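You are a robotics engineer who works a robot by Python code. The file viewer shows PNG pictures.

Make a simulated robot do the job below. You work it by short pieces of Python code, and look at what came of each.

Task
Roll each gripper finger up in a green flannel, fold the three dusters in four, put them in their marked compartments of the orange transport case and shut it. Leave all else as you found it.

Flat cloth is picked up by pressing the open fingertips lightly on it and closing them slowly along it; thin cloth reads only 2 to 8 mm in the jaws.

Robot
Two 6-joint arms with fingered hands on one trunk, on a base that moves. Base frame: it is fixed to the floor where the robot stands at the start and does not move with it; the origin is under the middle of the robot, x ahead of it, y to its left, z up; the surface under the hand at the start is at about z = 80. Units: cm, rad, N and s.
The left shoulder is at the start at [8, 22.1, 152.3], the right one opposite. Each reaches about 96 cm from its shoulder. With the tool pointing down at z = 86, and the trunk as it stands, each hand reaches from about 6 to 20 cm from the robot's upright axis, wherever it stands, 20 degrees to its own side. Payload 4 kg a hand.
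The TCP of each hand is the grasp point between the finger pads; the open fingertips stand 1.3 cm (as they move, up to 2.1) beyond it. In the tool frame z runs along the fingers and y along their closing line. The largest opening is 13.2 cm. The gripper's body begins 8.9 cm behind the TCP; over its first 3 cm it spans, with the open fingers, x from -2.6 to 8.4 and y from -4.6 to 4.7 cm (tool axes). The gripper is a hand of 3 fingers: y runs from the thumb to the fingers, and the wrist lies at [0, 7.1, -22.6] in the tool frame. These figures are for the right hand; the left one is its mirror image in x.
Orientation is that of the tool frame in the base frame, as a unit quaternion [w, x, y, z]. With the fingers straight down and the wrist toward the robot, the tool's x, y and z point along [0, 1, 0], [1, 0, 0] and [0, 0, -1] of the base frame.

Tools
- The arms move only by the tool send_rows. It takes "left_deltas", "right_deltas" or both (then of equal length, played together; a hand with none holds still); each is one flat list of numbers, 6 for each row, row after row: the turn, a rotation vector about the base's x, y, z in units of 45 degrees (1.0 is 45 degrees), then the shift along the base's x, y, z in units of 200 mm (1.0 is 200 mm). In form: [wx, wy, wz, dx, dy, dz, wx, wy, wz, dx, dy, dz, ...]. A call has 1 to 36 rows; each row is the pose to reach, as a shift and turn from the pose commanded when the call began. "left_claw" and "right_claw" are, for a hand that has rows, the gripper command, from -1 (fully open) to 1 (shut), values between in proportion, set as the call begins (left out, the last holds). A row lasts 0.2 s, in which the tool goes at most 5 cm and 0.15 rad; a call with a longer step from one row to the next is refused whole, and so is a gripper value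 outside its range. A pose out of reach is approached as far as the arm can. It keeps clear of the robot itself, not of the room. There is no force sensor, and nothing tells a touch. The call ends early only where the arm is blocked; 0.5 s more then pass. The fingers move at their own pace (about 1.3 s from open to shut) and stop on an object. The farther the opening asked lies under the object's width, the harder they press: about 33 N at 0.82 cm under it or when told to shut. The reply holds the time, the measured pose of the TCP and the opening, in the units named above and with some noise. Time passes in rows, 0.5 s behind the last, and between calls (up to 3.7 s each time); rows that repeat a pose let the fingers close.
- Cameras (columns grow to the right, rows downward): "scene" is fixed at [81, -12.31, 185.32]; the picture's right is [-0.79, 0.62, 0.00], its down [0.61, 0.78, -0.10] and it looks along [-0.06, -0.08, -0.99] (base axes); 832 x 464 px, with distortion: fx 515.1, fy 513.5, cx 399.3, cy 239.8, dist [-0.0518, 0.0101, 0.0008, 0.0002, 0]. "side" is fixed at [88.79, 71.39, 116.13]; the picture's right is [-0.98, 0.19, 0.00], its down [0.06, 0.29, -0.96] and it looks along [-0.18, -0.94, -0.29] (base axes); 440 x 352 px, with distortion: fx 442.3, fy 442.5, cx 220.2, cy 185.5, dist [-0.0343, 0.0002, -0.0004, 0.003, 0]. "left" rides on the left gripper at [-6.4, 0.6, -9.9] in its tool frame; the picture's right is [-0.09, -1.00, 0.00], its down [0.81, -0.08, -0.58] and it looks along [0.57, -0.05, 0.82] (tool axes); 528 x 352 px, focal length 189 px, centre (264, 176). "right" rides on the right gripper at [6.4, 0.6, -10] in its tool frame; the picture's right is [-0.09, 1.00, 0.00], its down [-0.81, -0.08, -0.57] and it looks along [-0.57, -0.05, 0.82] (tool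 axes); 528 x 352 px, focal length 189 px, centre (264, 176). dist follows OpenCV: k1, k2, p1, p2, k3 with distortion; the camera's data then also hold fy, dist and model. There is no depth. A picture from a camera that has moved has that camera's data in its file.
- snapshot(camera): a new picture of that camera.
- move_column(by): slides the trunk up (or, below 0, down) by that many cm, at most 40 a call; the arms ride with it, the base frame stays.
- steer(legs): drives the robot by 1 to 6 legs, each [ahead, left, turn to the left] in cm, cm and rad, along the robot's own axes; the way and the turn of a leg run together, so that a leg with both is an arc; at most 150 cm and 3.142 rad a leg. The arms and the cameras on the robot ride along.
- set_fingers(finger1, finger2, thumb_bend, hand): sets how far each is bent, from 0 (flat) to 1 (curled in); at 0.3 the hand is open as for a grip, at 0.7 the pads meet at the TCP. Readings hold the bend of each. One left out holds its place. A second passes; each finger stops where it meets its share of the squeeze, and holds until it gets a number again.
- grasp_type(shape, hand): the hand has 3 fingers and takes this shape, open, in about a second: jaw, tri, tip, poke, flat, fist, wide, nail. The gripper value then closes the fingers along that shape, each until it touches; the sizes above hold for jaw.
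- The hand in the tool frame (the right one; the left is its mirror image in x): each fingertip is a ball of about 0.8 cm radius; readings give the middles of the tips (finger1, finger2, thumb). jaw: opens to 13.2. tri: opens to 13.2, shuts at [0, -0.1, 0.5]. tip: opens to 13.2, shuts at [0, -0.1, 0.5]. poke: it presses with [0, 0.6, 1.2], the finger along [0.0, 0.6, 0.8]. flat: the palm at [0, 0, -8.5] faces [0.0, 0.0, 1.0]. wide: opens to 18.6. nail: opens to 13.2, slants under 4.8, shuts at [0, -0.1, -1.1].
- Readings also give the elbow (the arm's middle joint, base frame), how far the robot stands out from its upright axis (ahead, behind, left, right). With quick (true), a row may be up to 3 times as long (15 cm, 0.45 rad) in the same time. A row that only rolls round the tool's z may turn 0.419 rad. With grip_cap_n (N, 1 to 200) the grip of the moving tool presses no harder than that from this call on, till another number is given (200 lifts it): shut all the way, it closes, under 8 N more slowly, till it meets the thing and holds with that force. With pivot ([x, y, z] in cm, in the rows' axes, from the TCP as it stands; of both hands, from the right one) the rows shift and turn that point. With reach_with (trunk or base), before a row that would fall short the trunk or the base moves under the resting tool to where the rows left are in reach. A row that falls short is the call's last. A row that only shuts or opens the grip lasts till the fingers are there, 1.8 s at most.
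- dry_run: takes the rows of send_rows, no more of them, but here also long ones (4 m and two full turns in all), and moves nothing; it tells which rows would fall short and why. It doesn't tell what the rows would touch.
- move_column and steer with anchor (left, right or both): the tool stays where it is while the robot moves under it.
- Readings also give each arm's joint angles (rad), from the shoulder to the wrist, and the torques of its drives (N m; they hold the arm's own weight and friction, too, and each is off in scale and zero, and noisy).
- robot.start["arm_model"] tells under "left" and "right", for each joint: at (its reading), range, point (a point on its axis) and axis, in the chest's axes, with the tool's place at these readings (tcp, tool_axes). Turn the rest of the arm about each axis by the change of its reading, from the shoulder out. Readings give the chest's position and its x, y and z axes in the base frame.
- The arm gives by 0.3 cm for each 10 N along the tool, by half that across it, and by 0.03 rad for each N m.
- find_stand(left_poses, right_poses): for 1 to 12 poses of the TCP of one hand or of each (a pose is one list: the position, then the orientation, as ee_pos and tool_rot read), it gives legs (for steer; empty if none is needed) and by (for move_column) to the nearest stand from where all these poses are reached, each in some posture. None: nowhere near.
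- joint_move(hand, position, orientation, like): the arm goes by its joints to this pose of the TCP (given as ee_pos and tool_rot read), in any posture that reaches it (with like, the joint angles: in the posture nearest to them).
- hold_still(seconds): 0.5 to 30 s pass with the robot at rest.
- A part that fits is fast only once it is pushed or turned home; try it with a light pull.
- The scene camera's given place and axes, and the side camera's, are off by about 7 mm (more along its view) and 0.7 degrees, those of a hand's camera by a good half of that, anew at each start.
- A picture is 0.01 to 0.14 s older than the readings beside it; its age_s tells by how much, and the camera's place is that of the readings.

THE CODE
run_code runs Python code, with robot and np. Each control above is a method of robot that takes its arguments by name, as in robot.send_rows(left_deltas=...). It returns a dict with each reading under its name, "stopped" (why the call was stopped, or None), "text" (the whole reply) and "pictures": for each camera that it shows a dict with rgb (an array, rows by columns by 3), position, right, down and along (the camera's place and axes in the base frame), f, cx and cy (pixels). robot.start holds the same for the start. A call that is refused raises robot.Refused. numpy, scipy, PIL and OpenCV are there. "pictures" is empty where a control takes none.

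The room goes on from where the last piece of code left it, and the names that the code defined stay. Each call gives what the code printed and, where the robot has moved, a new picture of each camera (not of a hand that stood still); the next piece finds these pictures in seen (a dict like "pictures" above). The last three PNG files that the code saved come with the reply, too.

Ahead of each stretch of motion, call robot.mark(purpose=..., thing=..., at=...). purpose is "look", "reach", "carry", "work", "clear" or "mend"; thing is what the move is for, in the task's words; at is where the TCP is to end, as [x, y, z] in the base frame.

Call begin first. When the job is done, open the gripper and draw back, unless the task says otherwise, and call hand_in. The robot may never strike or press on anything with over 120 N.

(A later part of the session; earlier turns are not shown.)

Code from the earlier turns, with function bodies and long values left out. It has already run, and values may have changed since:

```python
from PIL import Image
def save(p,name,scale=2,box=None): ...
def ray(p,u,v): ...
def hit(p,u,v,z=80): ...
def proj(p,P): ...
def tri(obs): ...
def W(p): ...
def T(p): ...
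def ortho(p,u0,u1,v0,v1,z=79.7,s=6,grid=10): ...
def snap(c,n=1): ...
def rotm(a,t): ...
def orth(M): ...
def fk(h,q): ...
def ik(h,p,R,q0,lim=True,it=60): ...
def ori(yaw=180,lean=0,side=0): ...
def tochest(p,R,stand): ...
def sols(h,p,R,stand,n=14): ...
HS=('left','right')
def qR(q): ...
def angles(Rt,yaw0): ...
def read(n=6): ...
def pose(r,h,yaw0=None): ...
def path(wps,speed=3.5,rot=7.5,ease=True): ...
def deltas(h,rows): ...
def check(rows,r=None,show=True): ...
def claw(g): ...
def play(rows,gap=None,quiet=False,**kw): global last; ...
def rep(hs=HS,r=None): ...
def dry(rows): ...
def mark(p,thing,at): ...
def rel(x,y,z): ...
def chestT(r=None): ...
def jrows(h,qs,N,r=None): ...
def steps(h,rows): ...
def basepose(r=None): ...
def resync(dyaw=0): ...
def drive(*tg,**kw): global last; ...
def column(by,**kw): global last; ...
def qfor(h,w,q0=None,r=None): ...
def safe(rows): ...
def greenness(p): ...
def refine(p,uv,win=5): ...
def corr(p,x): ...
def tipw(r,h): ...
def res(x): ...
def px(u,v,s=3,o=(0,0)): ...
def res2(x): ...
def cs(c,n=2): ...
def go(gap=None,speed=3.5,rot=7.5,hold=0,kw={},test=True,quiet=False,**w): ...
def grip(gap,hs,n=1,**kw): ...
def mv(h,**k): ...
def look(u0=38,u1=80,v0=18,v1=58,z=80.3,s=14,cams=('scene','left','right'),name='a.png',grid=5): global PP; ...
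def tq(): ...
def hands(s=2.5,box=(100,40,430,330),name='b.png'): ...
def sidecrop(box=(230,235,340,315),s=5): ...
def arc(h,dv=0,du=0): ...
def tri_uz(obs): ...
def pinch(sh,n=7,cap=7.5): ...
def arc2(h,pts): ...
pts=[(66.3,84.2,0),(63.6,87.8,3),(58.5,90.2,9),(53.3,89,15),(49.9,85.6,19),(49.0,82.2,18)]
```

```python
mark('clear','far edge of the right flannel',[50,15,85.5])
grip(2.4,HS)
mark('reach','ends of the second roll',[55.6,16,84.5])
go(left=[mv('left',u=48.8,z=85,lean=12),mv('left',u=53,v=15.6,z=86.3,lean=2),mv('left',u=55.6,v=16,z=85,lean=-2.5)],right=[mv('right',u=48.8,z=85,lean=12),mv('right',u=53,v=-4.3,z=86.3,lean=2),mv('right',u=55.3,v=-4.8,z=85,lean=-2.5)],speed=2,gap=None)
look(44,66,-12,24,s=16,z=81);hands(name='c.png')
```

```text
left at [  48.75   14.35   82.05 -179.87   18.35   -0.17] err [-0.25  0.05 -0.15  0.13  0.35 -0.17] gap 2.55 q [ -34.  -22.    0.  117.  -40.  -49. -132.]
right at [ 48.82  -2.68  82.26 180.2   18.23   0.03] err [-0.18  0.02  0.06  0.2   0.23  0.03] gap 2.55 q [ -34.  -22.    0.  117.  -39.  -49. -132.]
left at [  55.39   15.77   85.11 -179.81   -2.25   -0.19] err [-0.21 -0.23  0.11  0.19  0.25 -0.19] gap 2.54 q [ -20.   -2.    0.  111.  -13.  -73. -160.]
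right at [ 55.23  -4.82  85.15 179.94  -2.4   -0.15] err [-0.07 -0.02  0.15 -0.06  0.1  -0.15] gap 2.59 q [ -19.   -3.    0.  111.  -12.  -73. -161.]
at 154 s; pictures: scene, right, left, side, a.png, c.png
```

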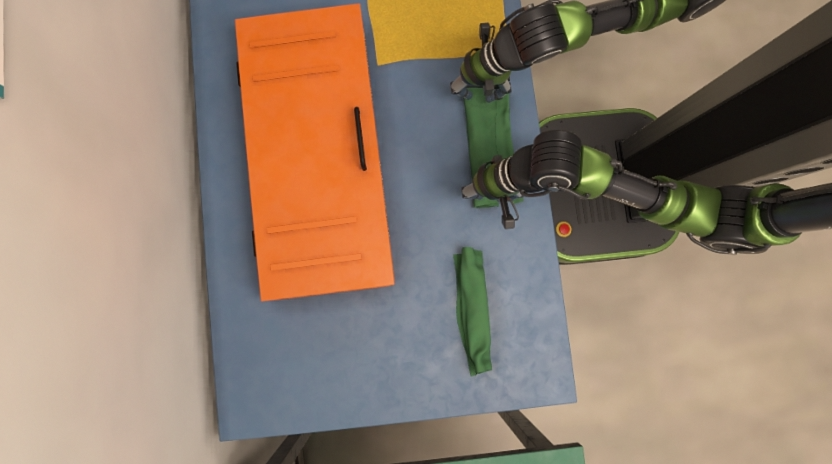

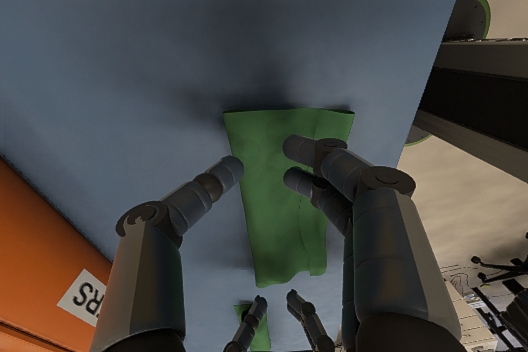

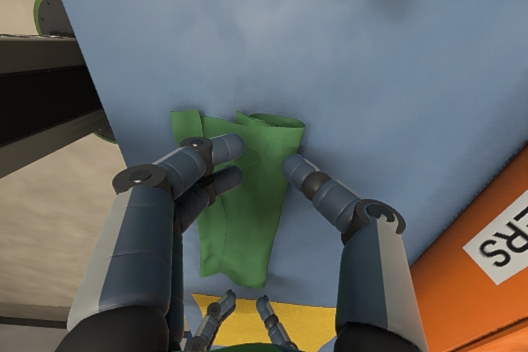

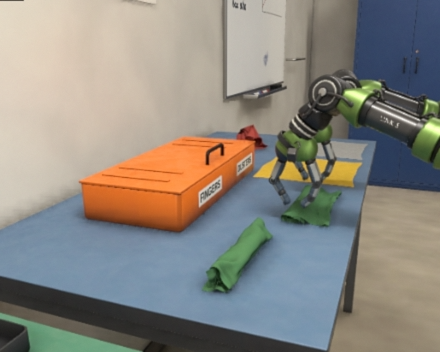

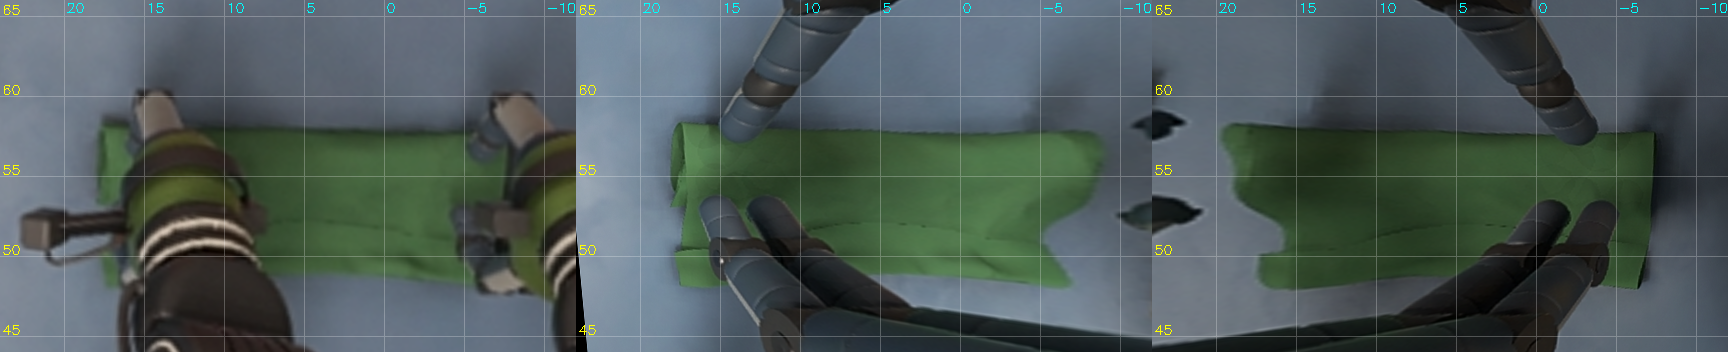

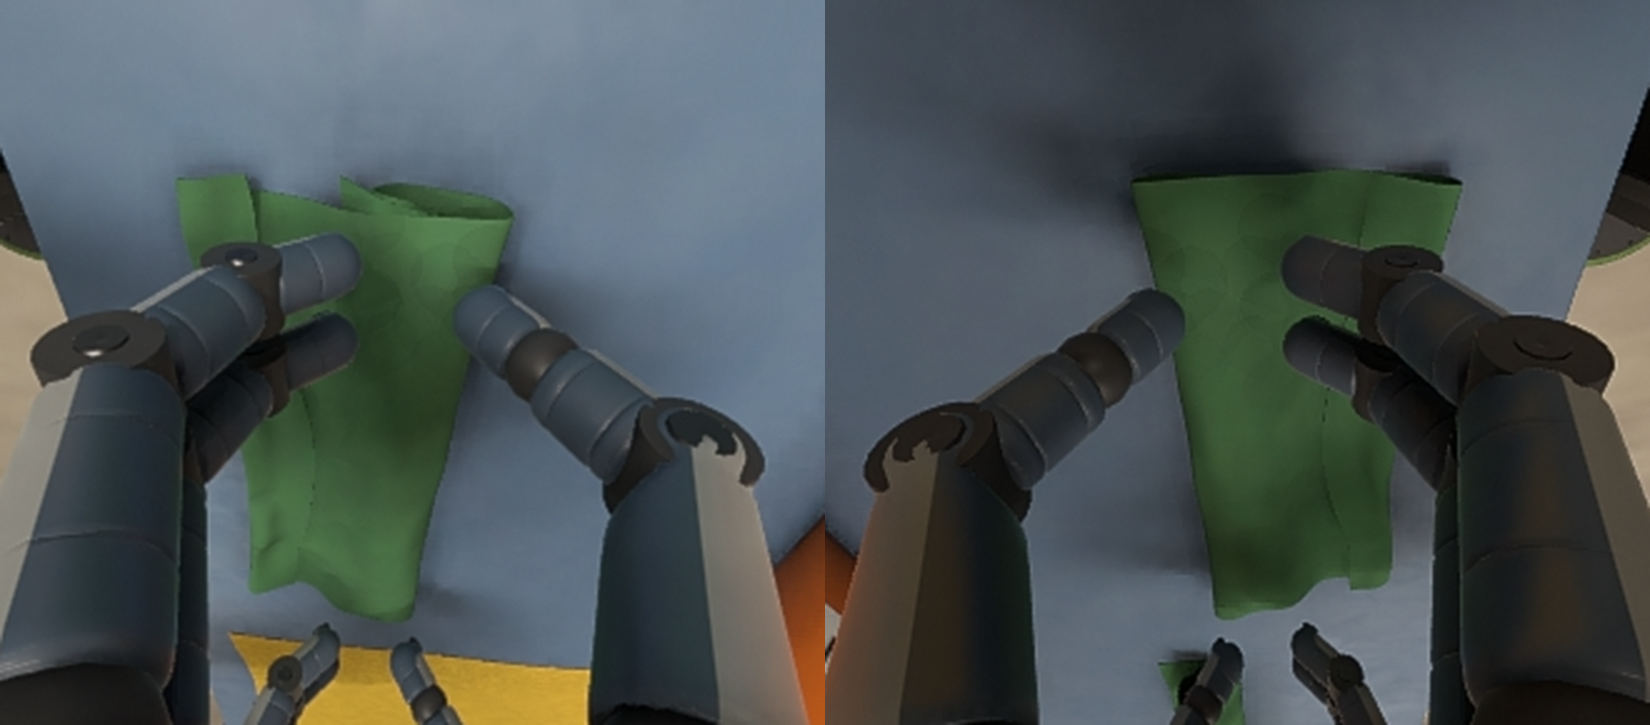

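```python
mark('work','tuck the loose end under the second roll',[55.9,16,81.2])
go(left=[mv('left',u=55.9,v=16.05,z=83.5),mv('left',u=55.9,v=16.05,z=81.2)],right=[mv('right',u=55.4,z=83.5),mv('right',u=55.4,z=81.2)],gap=5.1,speed=[0.6,0.9],test=False);tq()
grip(0,HS,n=7,grip_cap_n=7.5);tq();hands(name='a.png')
go(left=[mv('left',z=81.6),mv('left',z=84,dv=-0.2)],right=[mv('right',z=81.6),mv('right',z=84,dv=0.2)],gap=0,kw={'grip_cap_n':18},speed=[0.15,0.6],test=False);tq()
hands(name='b.png');save(snap('side',3),'c.png',10,(250,160,370,250))
```

```text
left at [  55.87   16.05   81.51 -179.7    -1.64   -0.11] err [-0.03 -0.    0.31  0.3   0.86 -0.11] gap 5.07 q [ -19.   -3.    0.  105.  -13.  -66. -159.]
right at [ 55.39  -4.78  81.63 179.94  -2.05  -0.08] err [-0.01  0.02  0.43 -0.06  0.45 -0.08] gap 5.06 q [ -19.   -3.    0.  106.  -12.  -66. -160.]
tq [0.69 2.93 0.22 7.42 0.21 0.09 0.28] [-1.73  6.46 -0.34  2.52  0.24  0.02  0.24]
tips [-1.2   3.4   0.57  1.23  3.31  0.59 -0.01 -3.39  0.4 ] [ 1.15  3.31  0.48 -1.19  3.3   0.45  0.02 -3.37  0.46]
left at [  55.9    15.91   81.69 -179.7    -1.54   -0.06] err [-0.   -0.14  0.49  0.3   0.96 -0.06] gap 0.03 q [ -19.   -3.    0.  105.  -13.  -66. -159.]
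right at [ 55.39  -4.72  81.51 179.94  -2.15  -0.14] err [-0.01  0.08  0.31 -0.06  0.35 -0.14] gap 0.0 q [ -19.   -3.    0.  106.  -12.  -67. -160.]
tq [ 0.82  1.67 -0.15  6.34  0.38 -0.91  0.18] [-0.9   5.32 -0.33  1.67  0.01 -0.29  0.07]
tips [-1.19  0.14  0.65  1.21  0.3   0.61 -0.02 -1.45  0.52] [ 1.19  0.29  0.58 -1.25  0.5   0.72 -0.01 -1.47  0.52]
left at [  55.73   15.73   84.08 -179.65   -2.2    -0.03] err [-0.17 -0.12  0.08  0.35  0.3  -0.03] gap 0.03 q [ -20.   -2.    0.  109.  -13.  -71. -160.]
right at [ 55.23  -4.55  84.13 179.94  -2.5   -0.2 ] err [-0.17  0.05  0.13 -0.06 -0.   -0.2 ] gap 0.0 q [ -19.   -3.    0.  110.  -12.  -72. -161.]
tq [ 0.66  5.61  0.12 12.35  0.01  0.7   0.14] [-1.22  9.66 -0.4   5.4  -0.29  0.3   0.11]
tips [-1.17  0.01  0.46  1.19  0.17  0.47  0.03 -1.21  0.42] [ 1.22  0.25  0.52 -1.21  0.26  0.49  0.   -1.22  0.27]
at 161 s; pictures: scene, right, left, side, a.png, b.png, c.png
```

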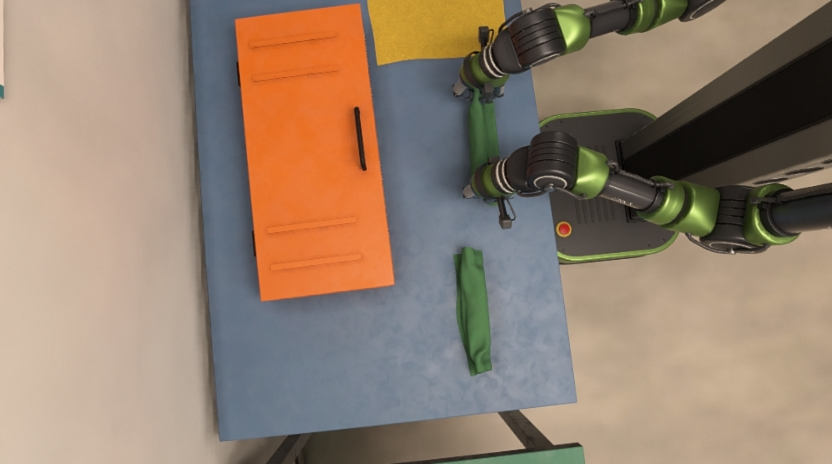

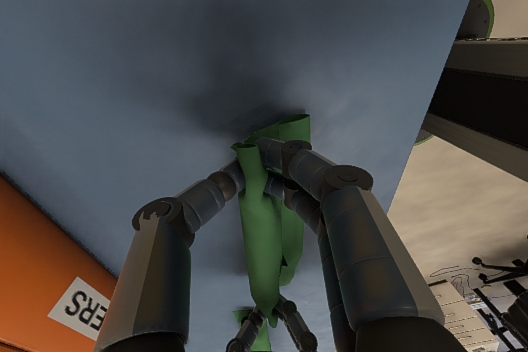

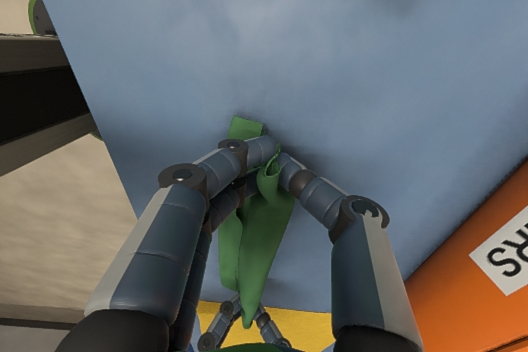

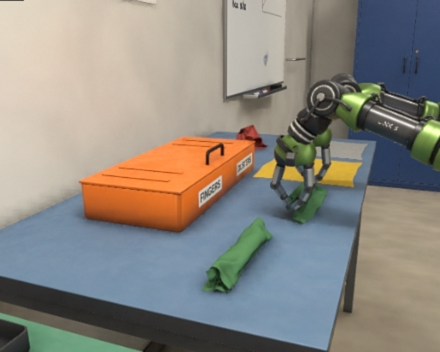

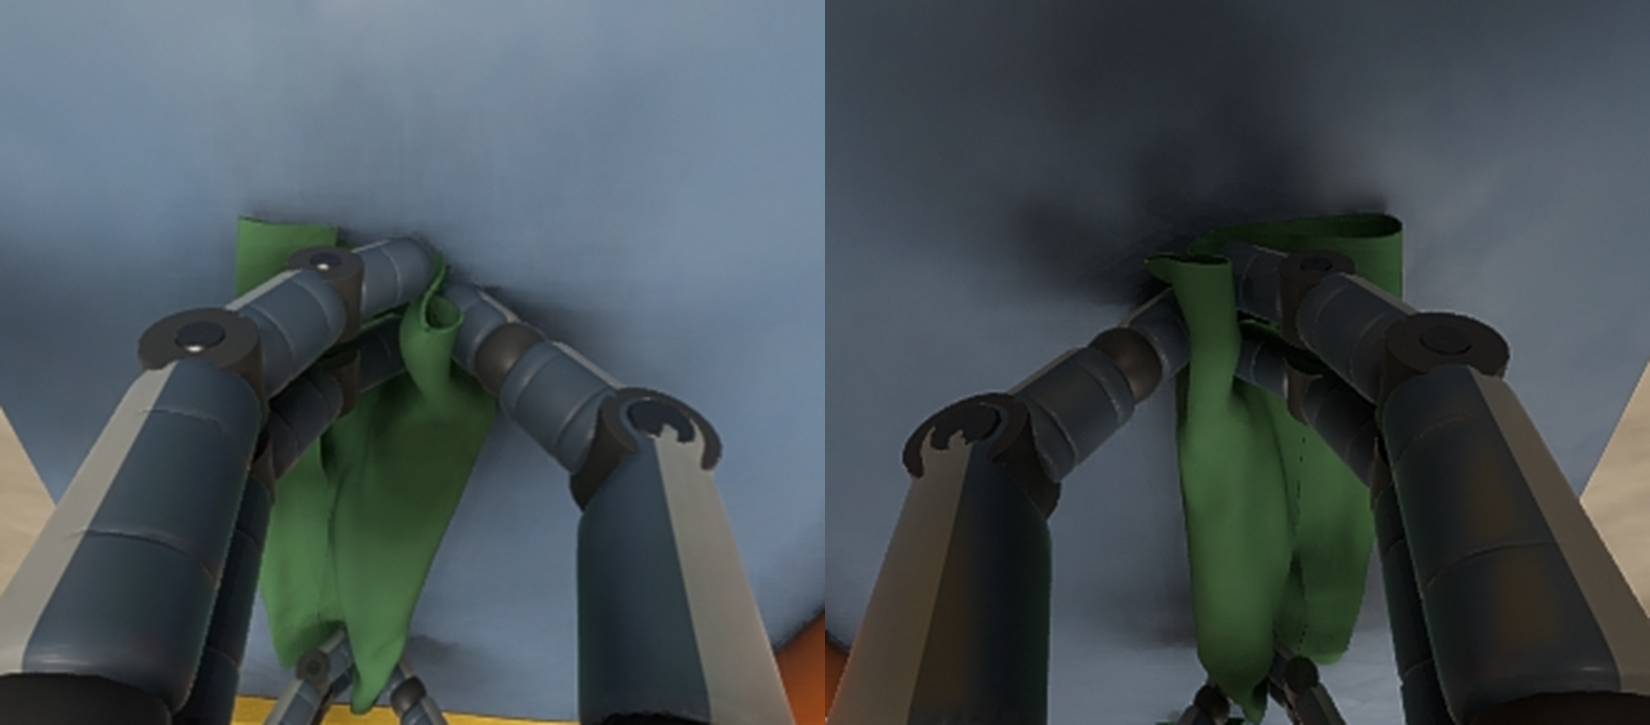

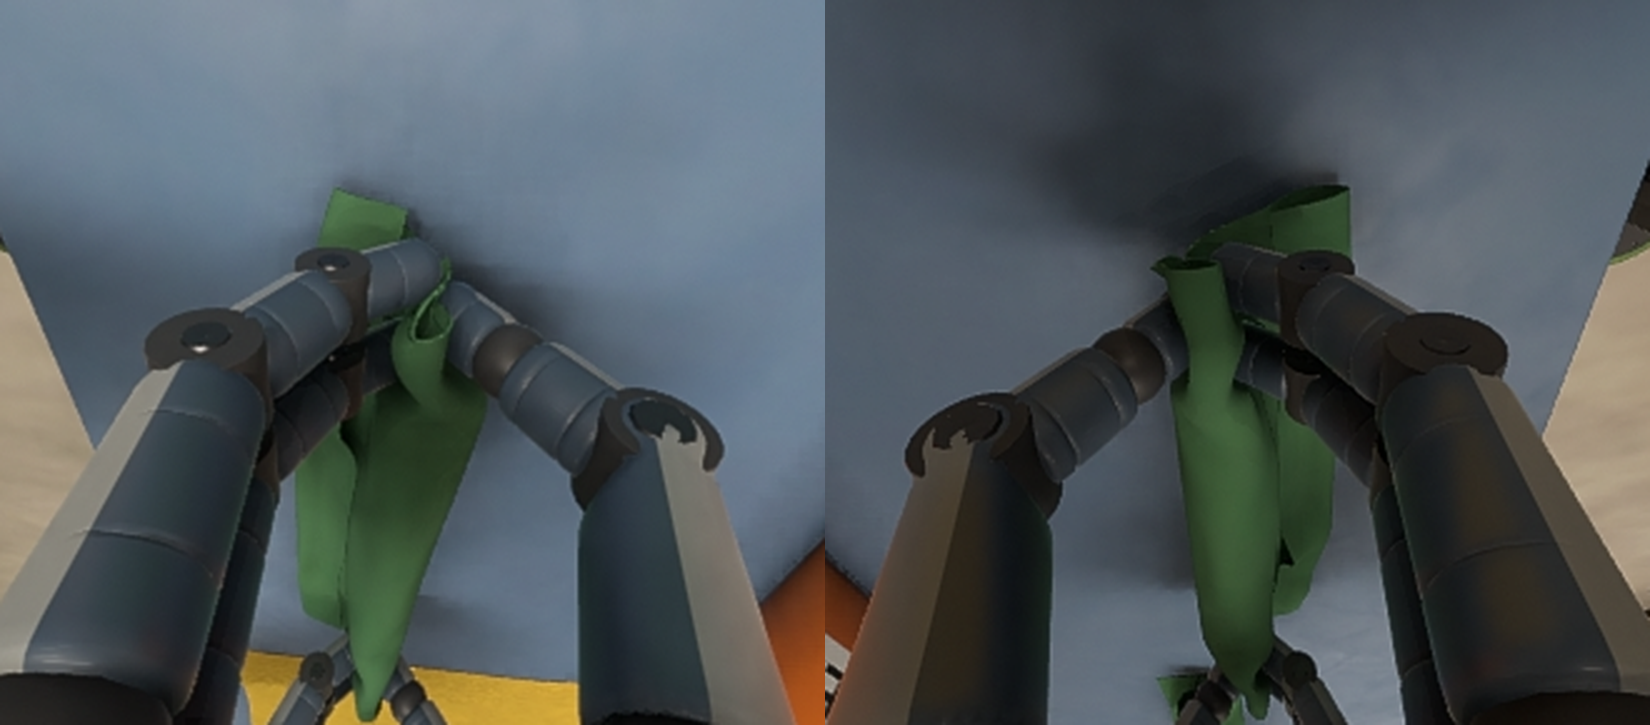

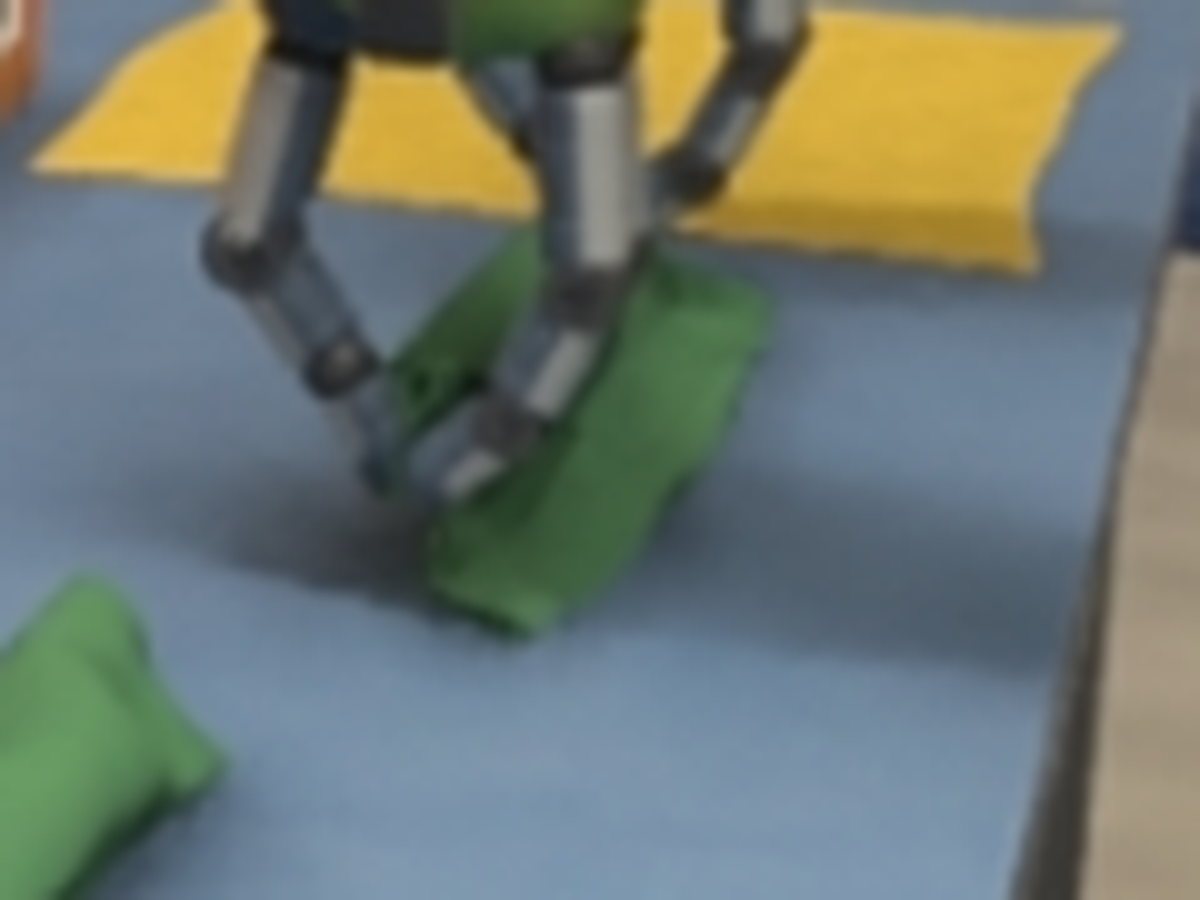

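```python
go(left=[mv('left',u=58,dv=1.5,z=88,lean=-6,yaw=-178),mv('left',u=63,dv=4.7,z=90,lean=-12,yaw=-175)],right=[mv('right',u=58,dv=1.5,z=88,lean=-6),mv('right',u=63,dv=4.7,z=90,lean=-12)],speed=1.3,rot=4,hold=1);tq()
hands(name='b.png');save(snap('side',3),'c.png',10,(230,150,350,250))
```

```text
left at [  62.71   20.5    89.85 -175.08  -11.65   -0.02] err [-0.29 -0.05 -0.15 -0.08  0.35 -0.02] gap 0.03 q [ -10.   14.    0.  100.   -8.  -87. -167.]
right at [ 62.91   0.16  90.   180.02 -12.08   0.03] err [-0.09  0.06 -0.    0.02 -0.08  0.03] gap 0.0 q [ -20.   18.    0.   95.   -9.  -87. -162.]
tq [ 1.49  9.48  0.18 12.28 -0.02  0.55  0.13] [-1.14 16.4  -0.35  4.66 -0.14  0.25  0.11]
tips [-1.17  0.01  0.46  1.19  0.17  0.47  0.03 -1.21  0.42] [ 1.22  0.25  0.52 -1.21  0.26  0.49  0.   -1.22  0.27]
at 164 s; pictures: scene, right, left, side, b.png, c.png
```

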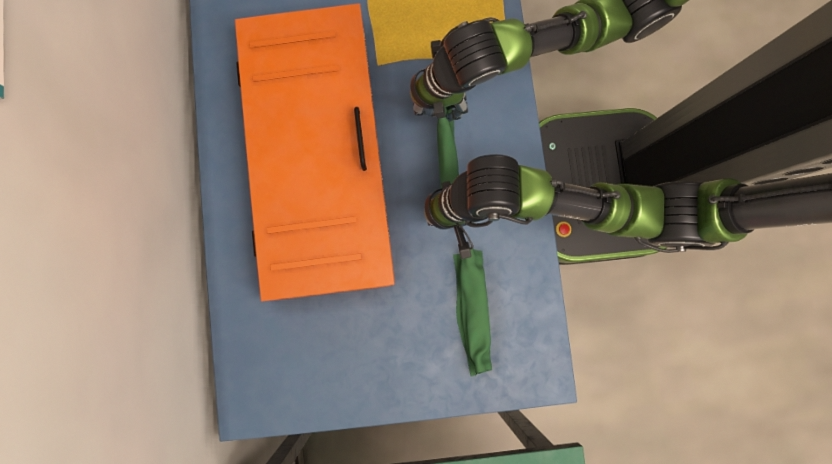

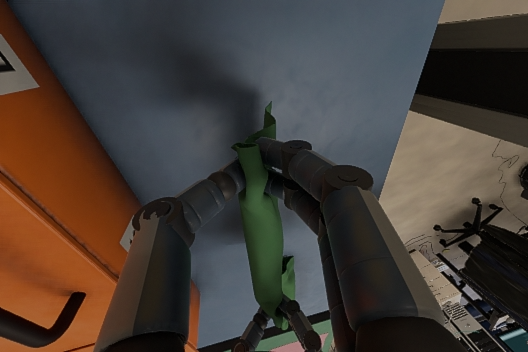

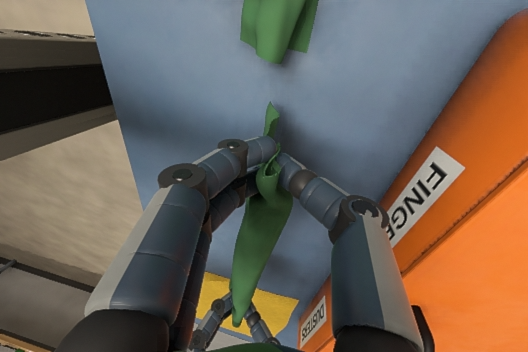

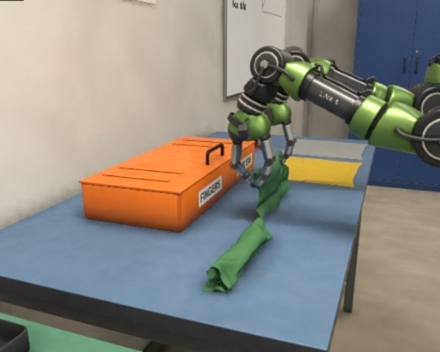

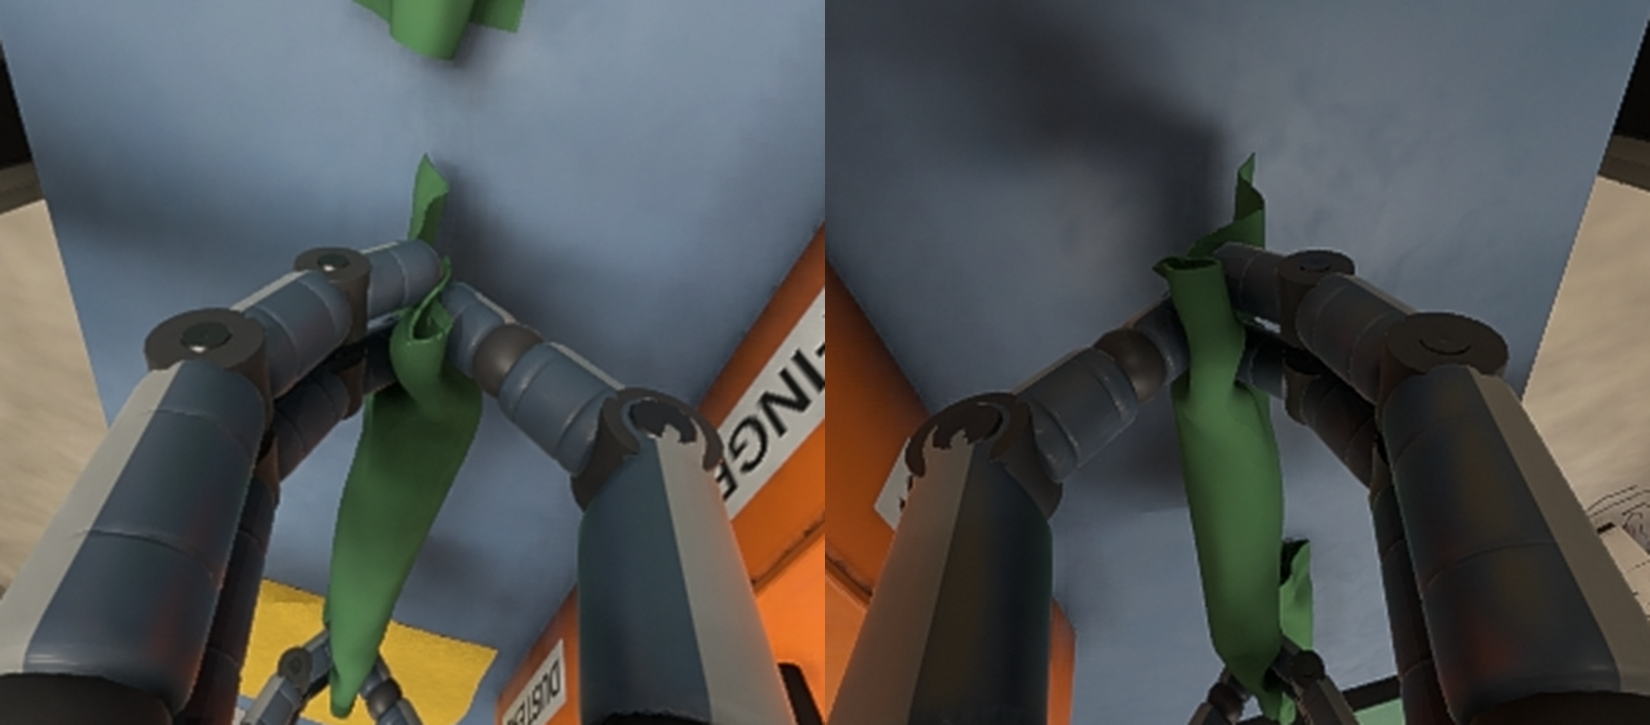

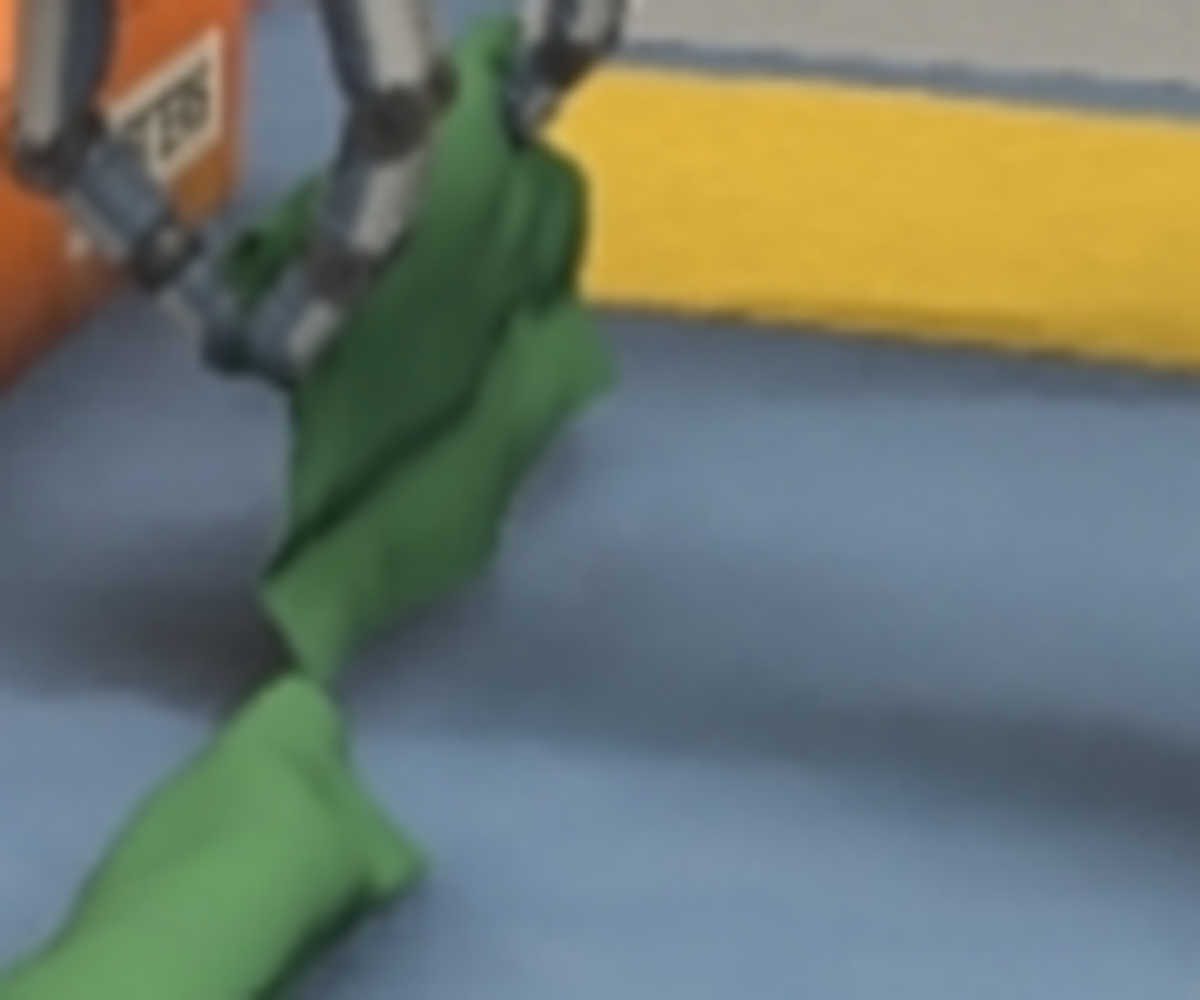

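```python
mark('work','tuck the loose end under the second roll',[55.5,20.5,83])
pts=[(61.3,87.8,-18),(57.8,84.9,-25),(54.3,83.0,-32)]
go(left=arc2('left',pts),right=arc2('right',pts),speed=1.0,rot=4);tq()
hands(name='b.png');save(snap('side',3),'c.png',10,(240,150,360,250))
```

```text
left at [  54.2    20.5    82.95 -174.77  -31.99    0.3 ] err [-0.1  -0.05 -0.05  0.23  0.01  0.3 ] gap 0.03 q [ -10.   12.    0.   91.   -5.  -95. -167.]
right at [ 54.22   0.19  83.04 179.99 -31.9   -0.08] err [-0.08  0.09  0.04 -0.01  0.1  -0.08] gap 0.0 q [ -20.   15.    0.   86.   -3.  -93. -160.]
tq [ 1.18  8.61  0.22 11.79 -0.07  0.02  0.21] [-0.42 14.37 -0.38  4.44 -0.03 -0.14  0.01]
tips [-1.17  0.01  0.46  1.19  0.17  0.47  0.03 -1.21  0.42] [ 1.22  0.25  0.52 -1.21  0.26  0.49  0.   -1.22  0.27]
at 167 s; pictures: scene, right, left, side, b.png, c.png
```

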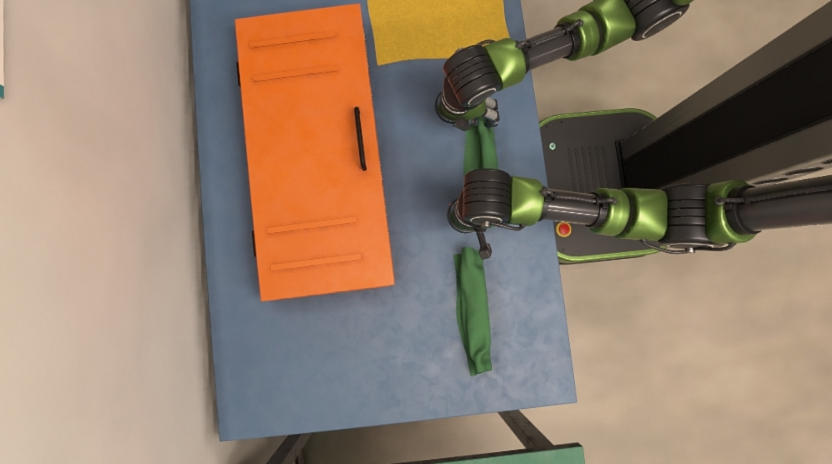

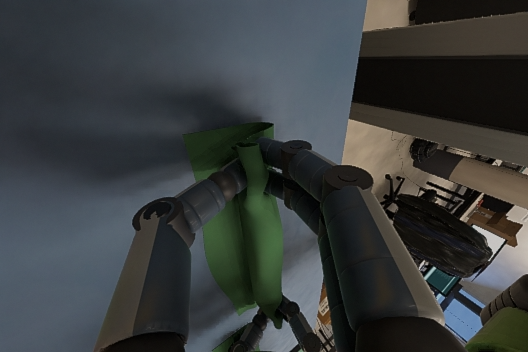

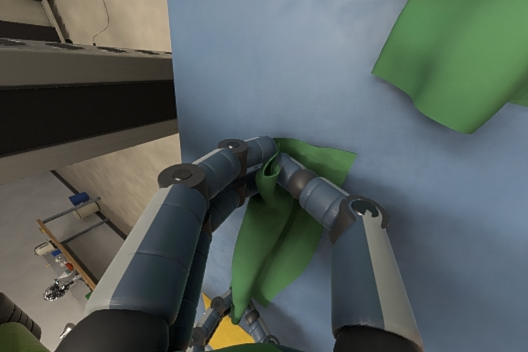

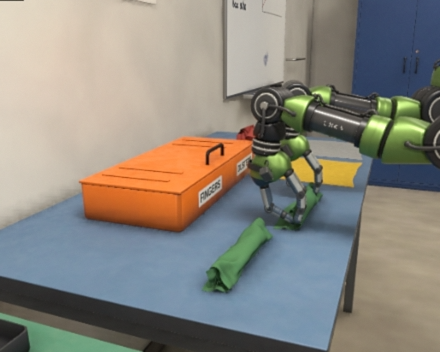

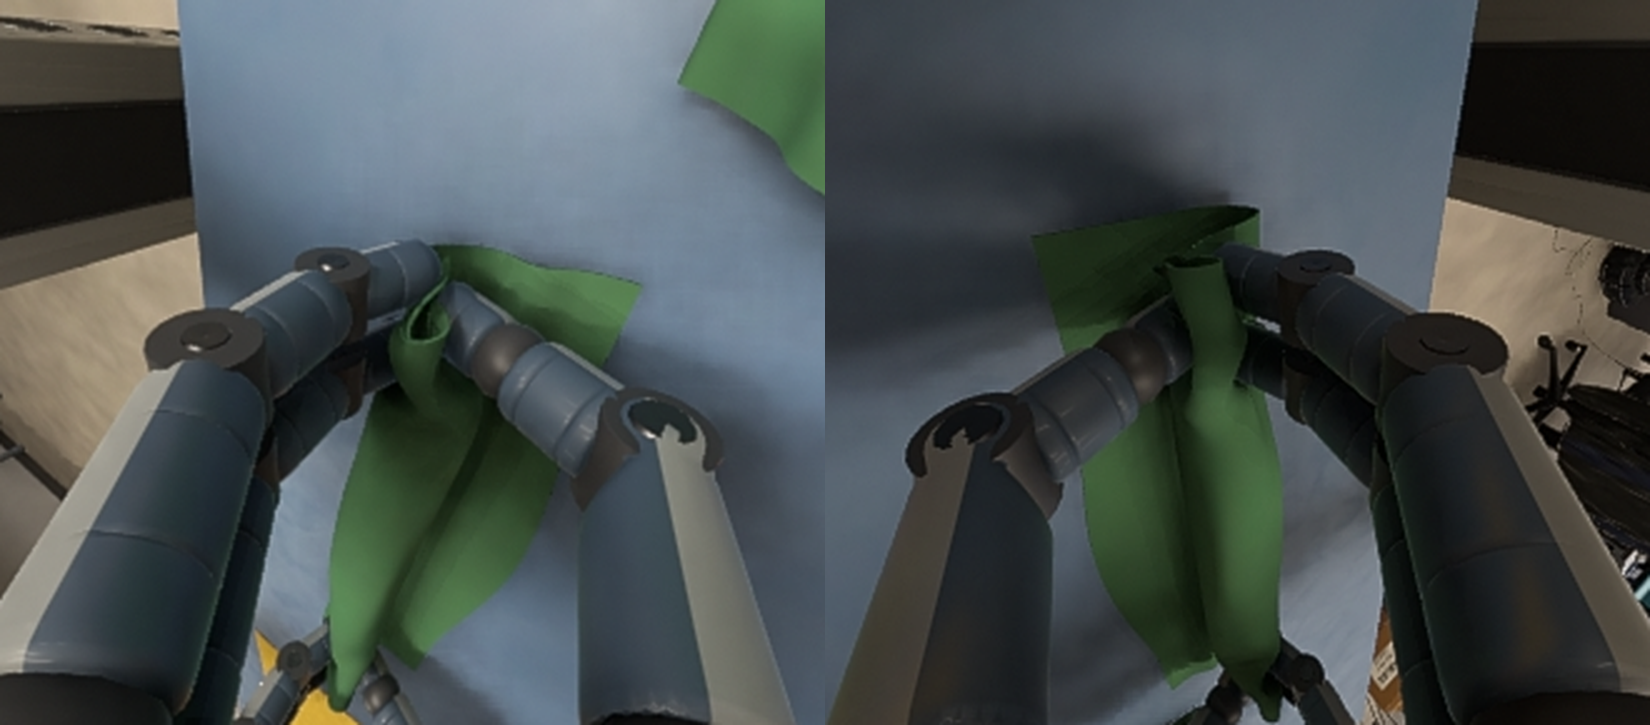

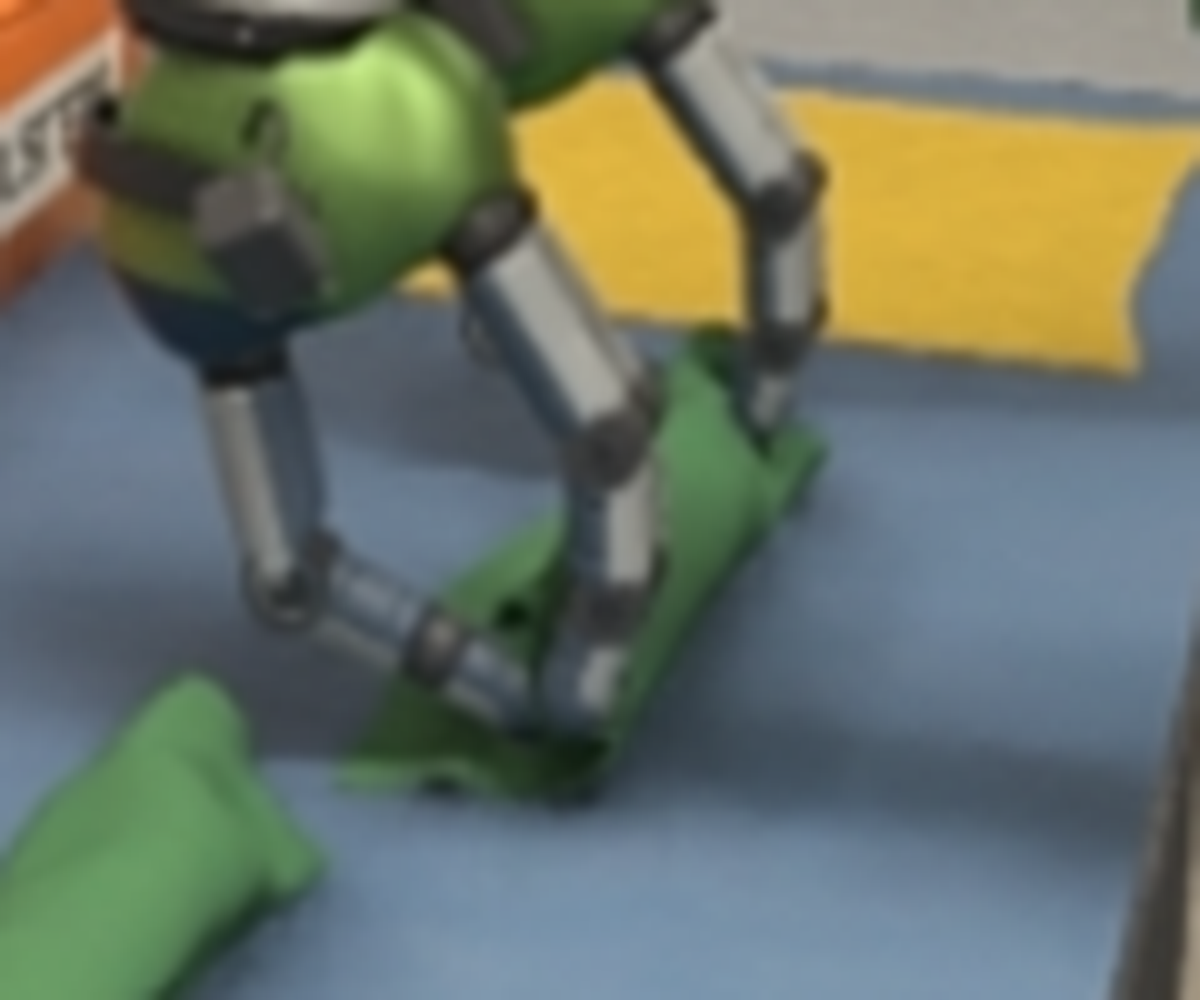

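```python
go(left=[mv('left',u=56.1,z=83.0,lean=-43)],right=[mv('right',u=56.1,z=83.0,lean=-43)],speed=0.7,rot=4)
mark('clear','second rolled finger',[58,18,93])
grip(2.6,HS)
go(left=[mv('left',u=57.3,dv=1.2,z=86,lean=-34),mv('left',u=56,v=19,z=93,lean=-5,yaw=-177)],right=[mv('right',u=57.3,dv=-1.2,z=86,lean=-34),mv('right',u=56,v=-7,z=93,lean=-3,yaw=178)],speed=[1.5,2.5])
look(44,66,-8,28,s=16,z=81);save(snap('side',3),'b.png',10,(240,170,360,250))
```

```text
left at [  55.9    20.56   82.95 -174.66  -42.86    0.25] err [-0.2   0.01 -0.05  0.34  0.14  0.25] gap 0.03 q [  -9.   21.    0.   75.   -3.  -99. -168.]
right at [ 55.92   0.14  83.12 179.99 -42.86  -0.04] err [-0.18  0.04  0.12 -0.01  0.14 -0.04] gap 0.0 q [ -18.   24.    0.   70.    1.  -97. -162.]
left at [  55.95   20.57   82.94 -174.71  -42.81    0.12] err [-0.15  0.02 -0.06  0.29  0.19  0.12] gap 2.66 q [  -9.   21.    0.   75.   -3.  -99. -168.]
right at [ 56.09   0.21  82.99 179.99 -42.86  -0.04] err [-0.01  0.11 -0.01 -0.01  0.14 -0.04] gap 2.65 q [ -18.   24.    0.   70.    1.  -97. -162.]
left at [  55.99   19.09   93.04 -176.82   -4.97   -0.11] err [-0.01  0.09  0.04  0.18  0.03 -0.11] gap 2.66 q [ -15.    3.    0.  120.  -10.  -89. -166.]
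right at [ 55.95  -6.93  93.09 177.73  -3.01  -0.28] err [-0.05  0.07  0.09 -0.27 -0.01 -0.28] gap 2.59 q [ -15.    2.    0.  121.  -10.  -87. -165.]
at 172 s; pictures: scene, right, left, side, a.png, b.png
```

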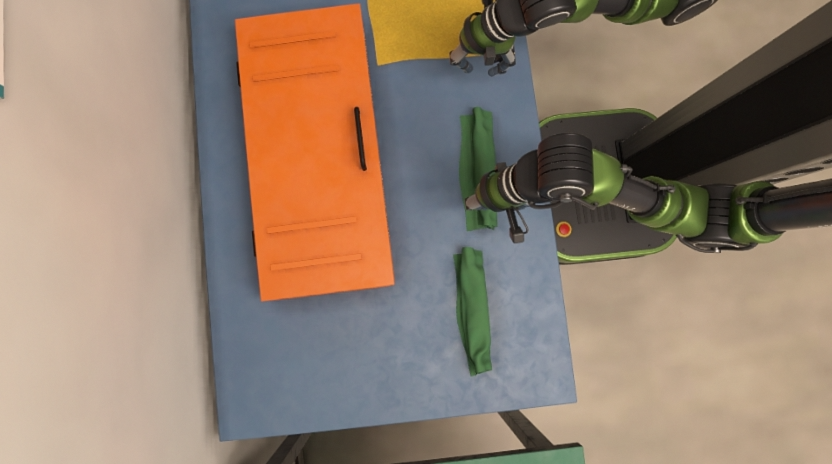

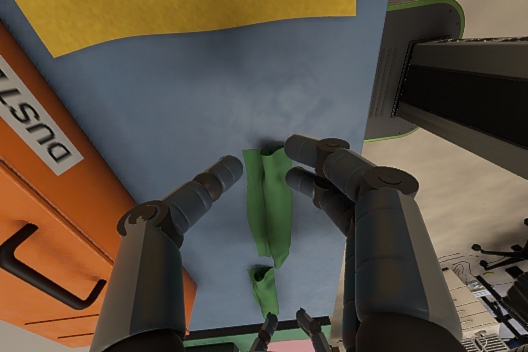

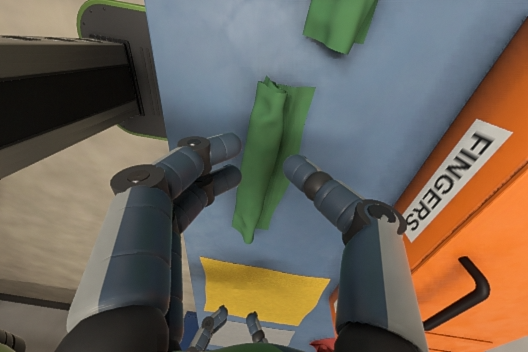

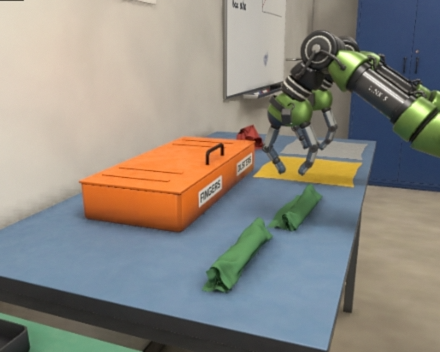

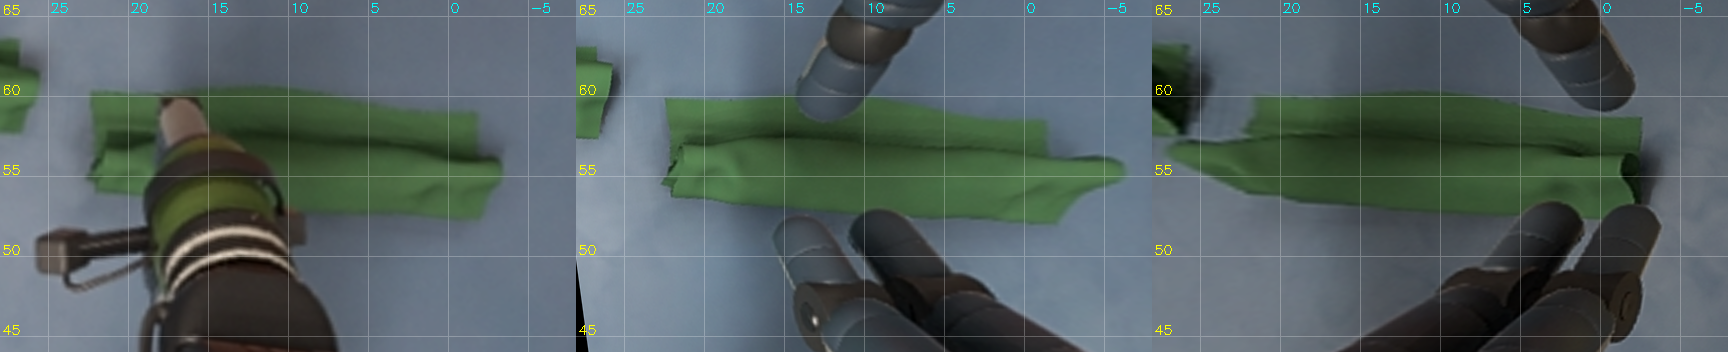

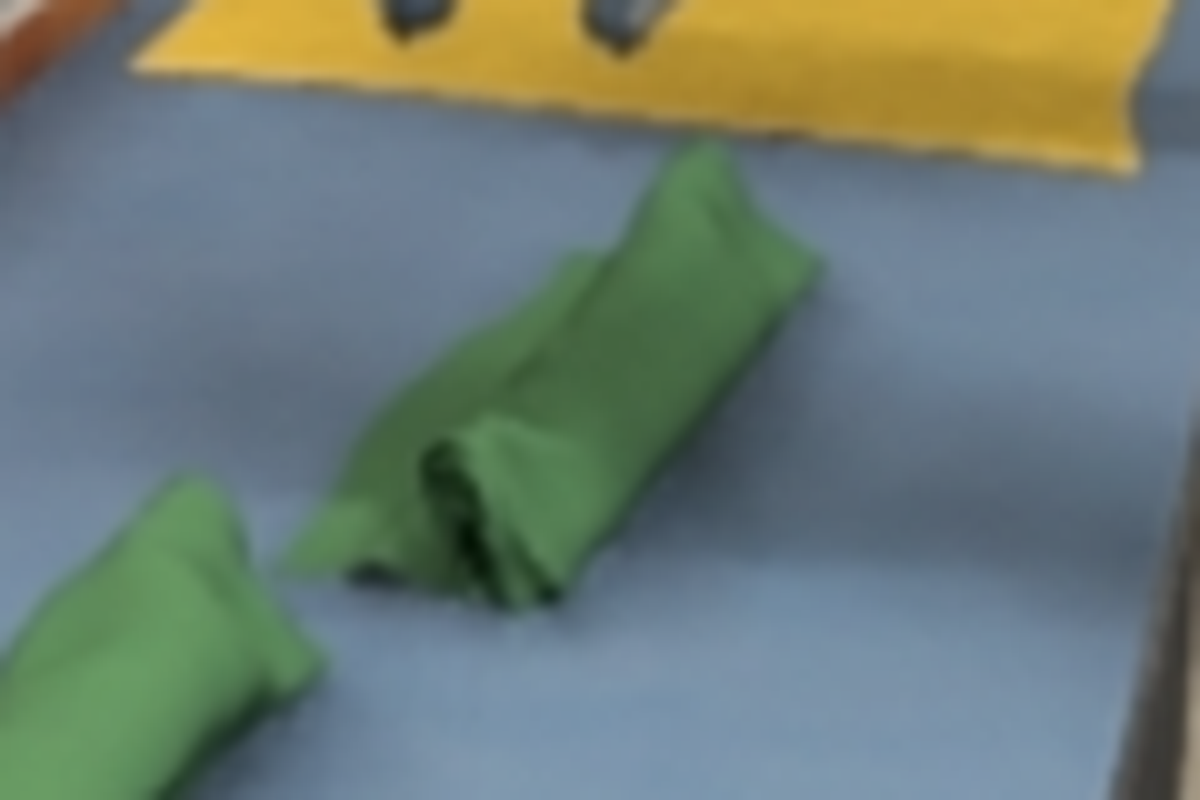

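```python
mark('reach','yellow duster',[56,-16,93])
drive((7,-29.5))
look(38,84,-52,-8,s=13,cams=('scene','left','right'))
```

```text
[[-0.05817030436762475, -34.99339398064097, 0.0012586516058316066]] None base [  7.18 -29.42   0.1 ]
left at [  55.99  -16.01   93.01 -176.82   -5.08   -0.16] err [0. 0. 0. 0. 0. 0.] gap 2.66 q [ -15.    3.    0.  120.  -10.  -89. -165.]
right at [ 55.94 -41.94  93.11 177.73  -2.95  -0.38] err [0. 0. 0. 0. 0. 0.] gap 2.59 q [ -15.    2.    0.  121.  -10.  -87. -165.]
at 175 s; pictures: scene, right, left, side, a.png
```

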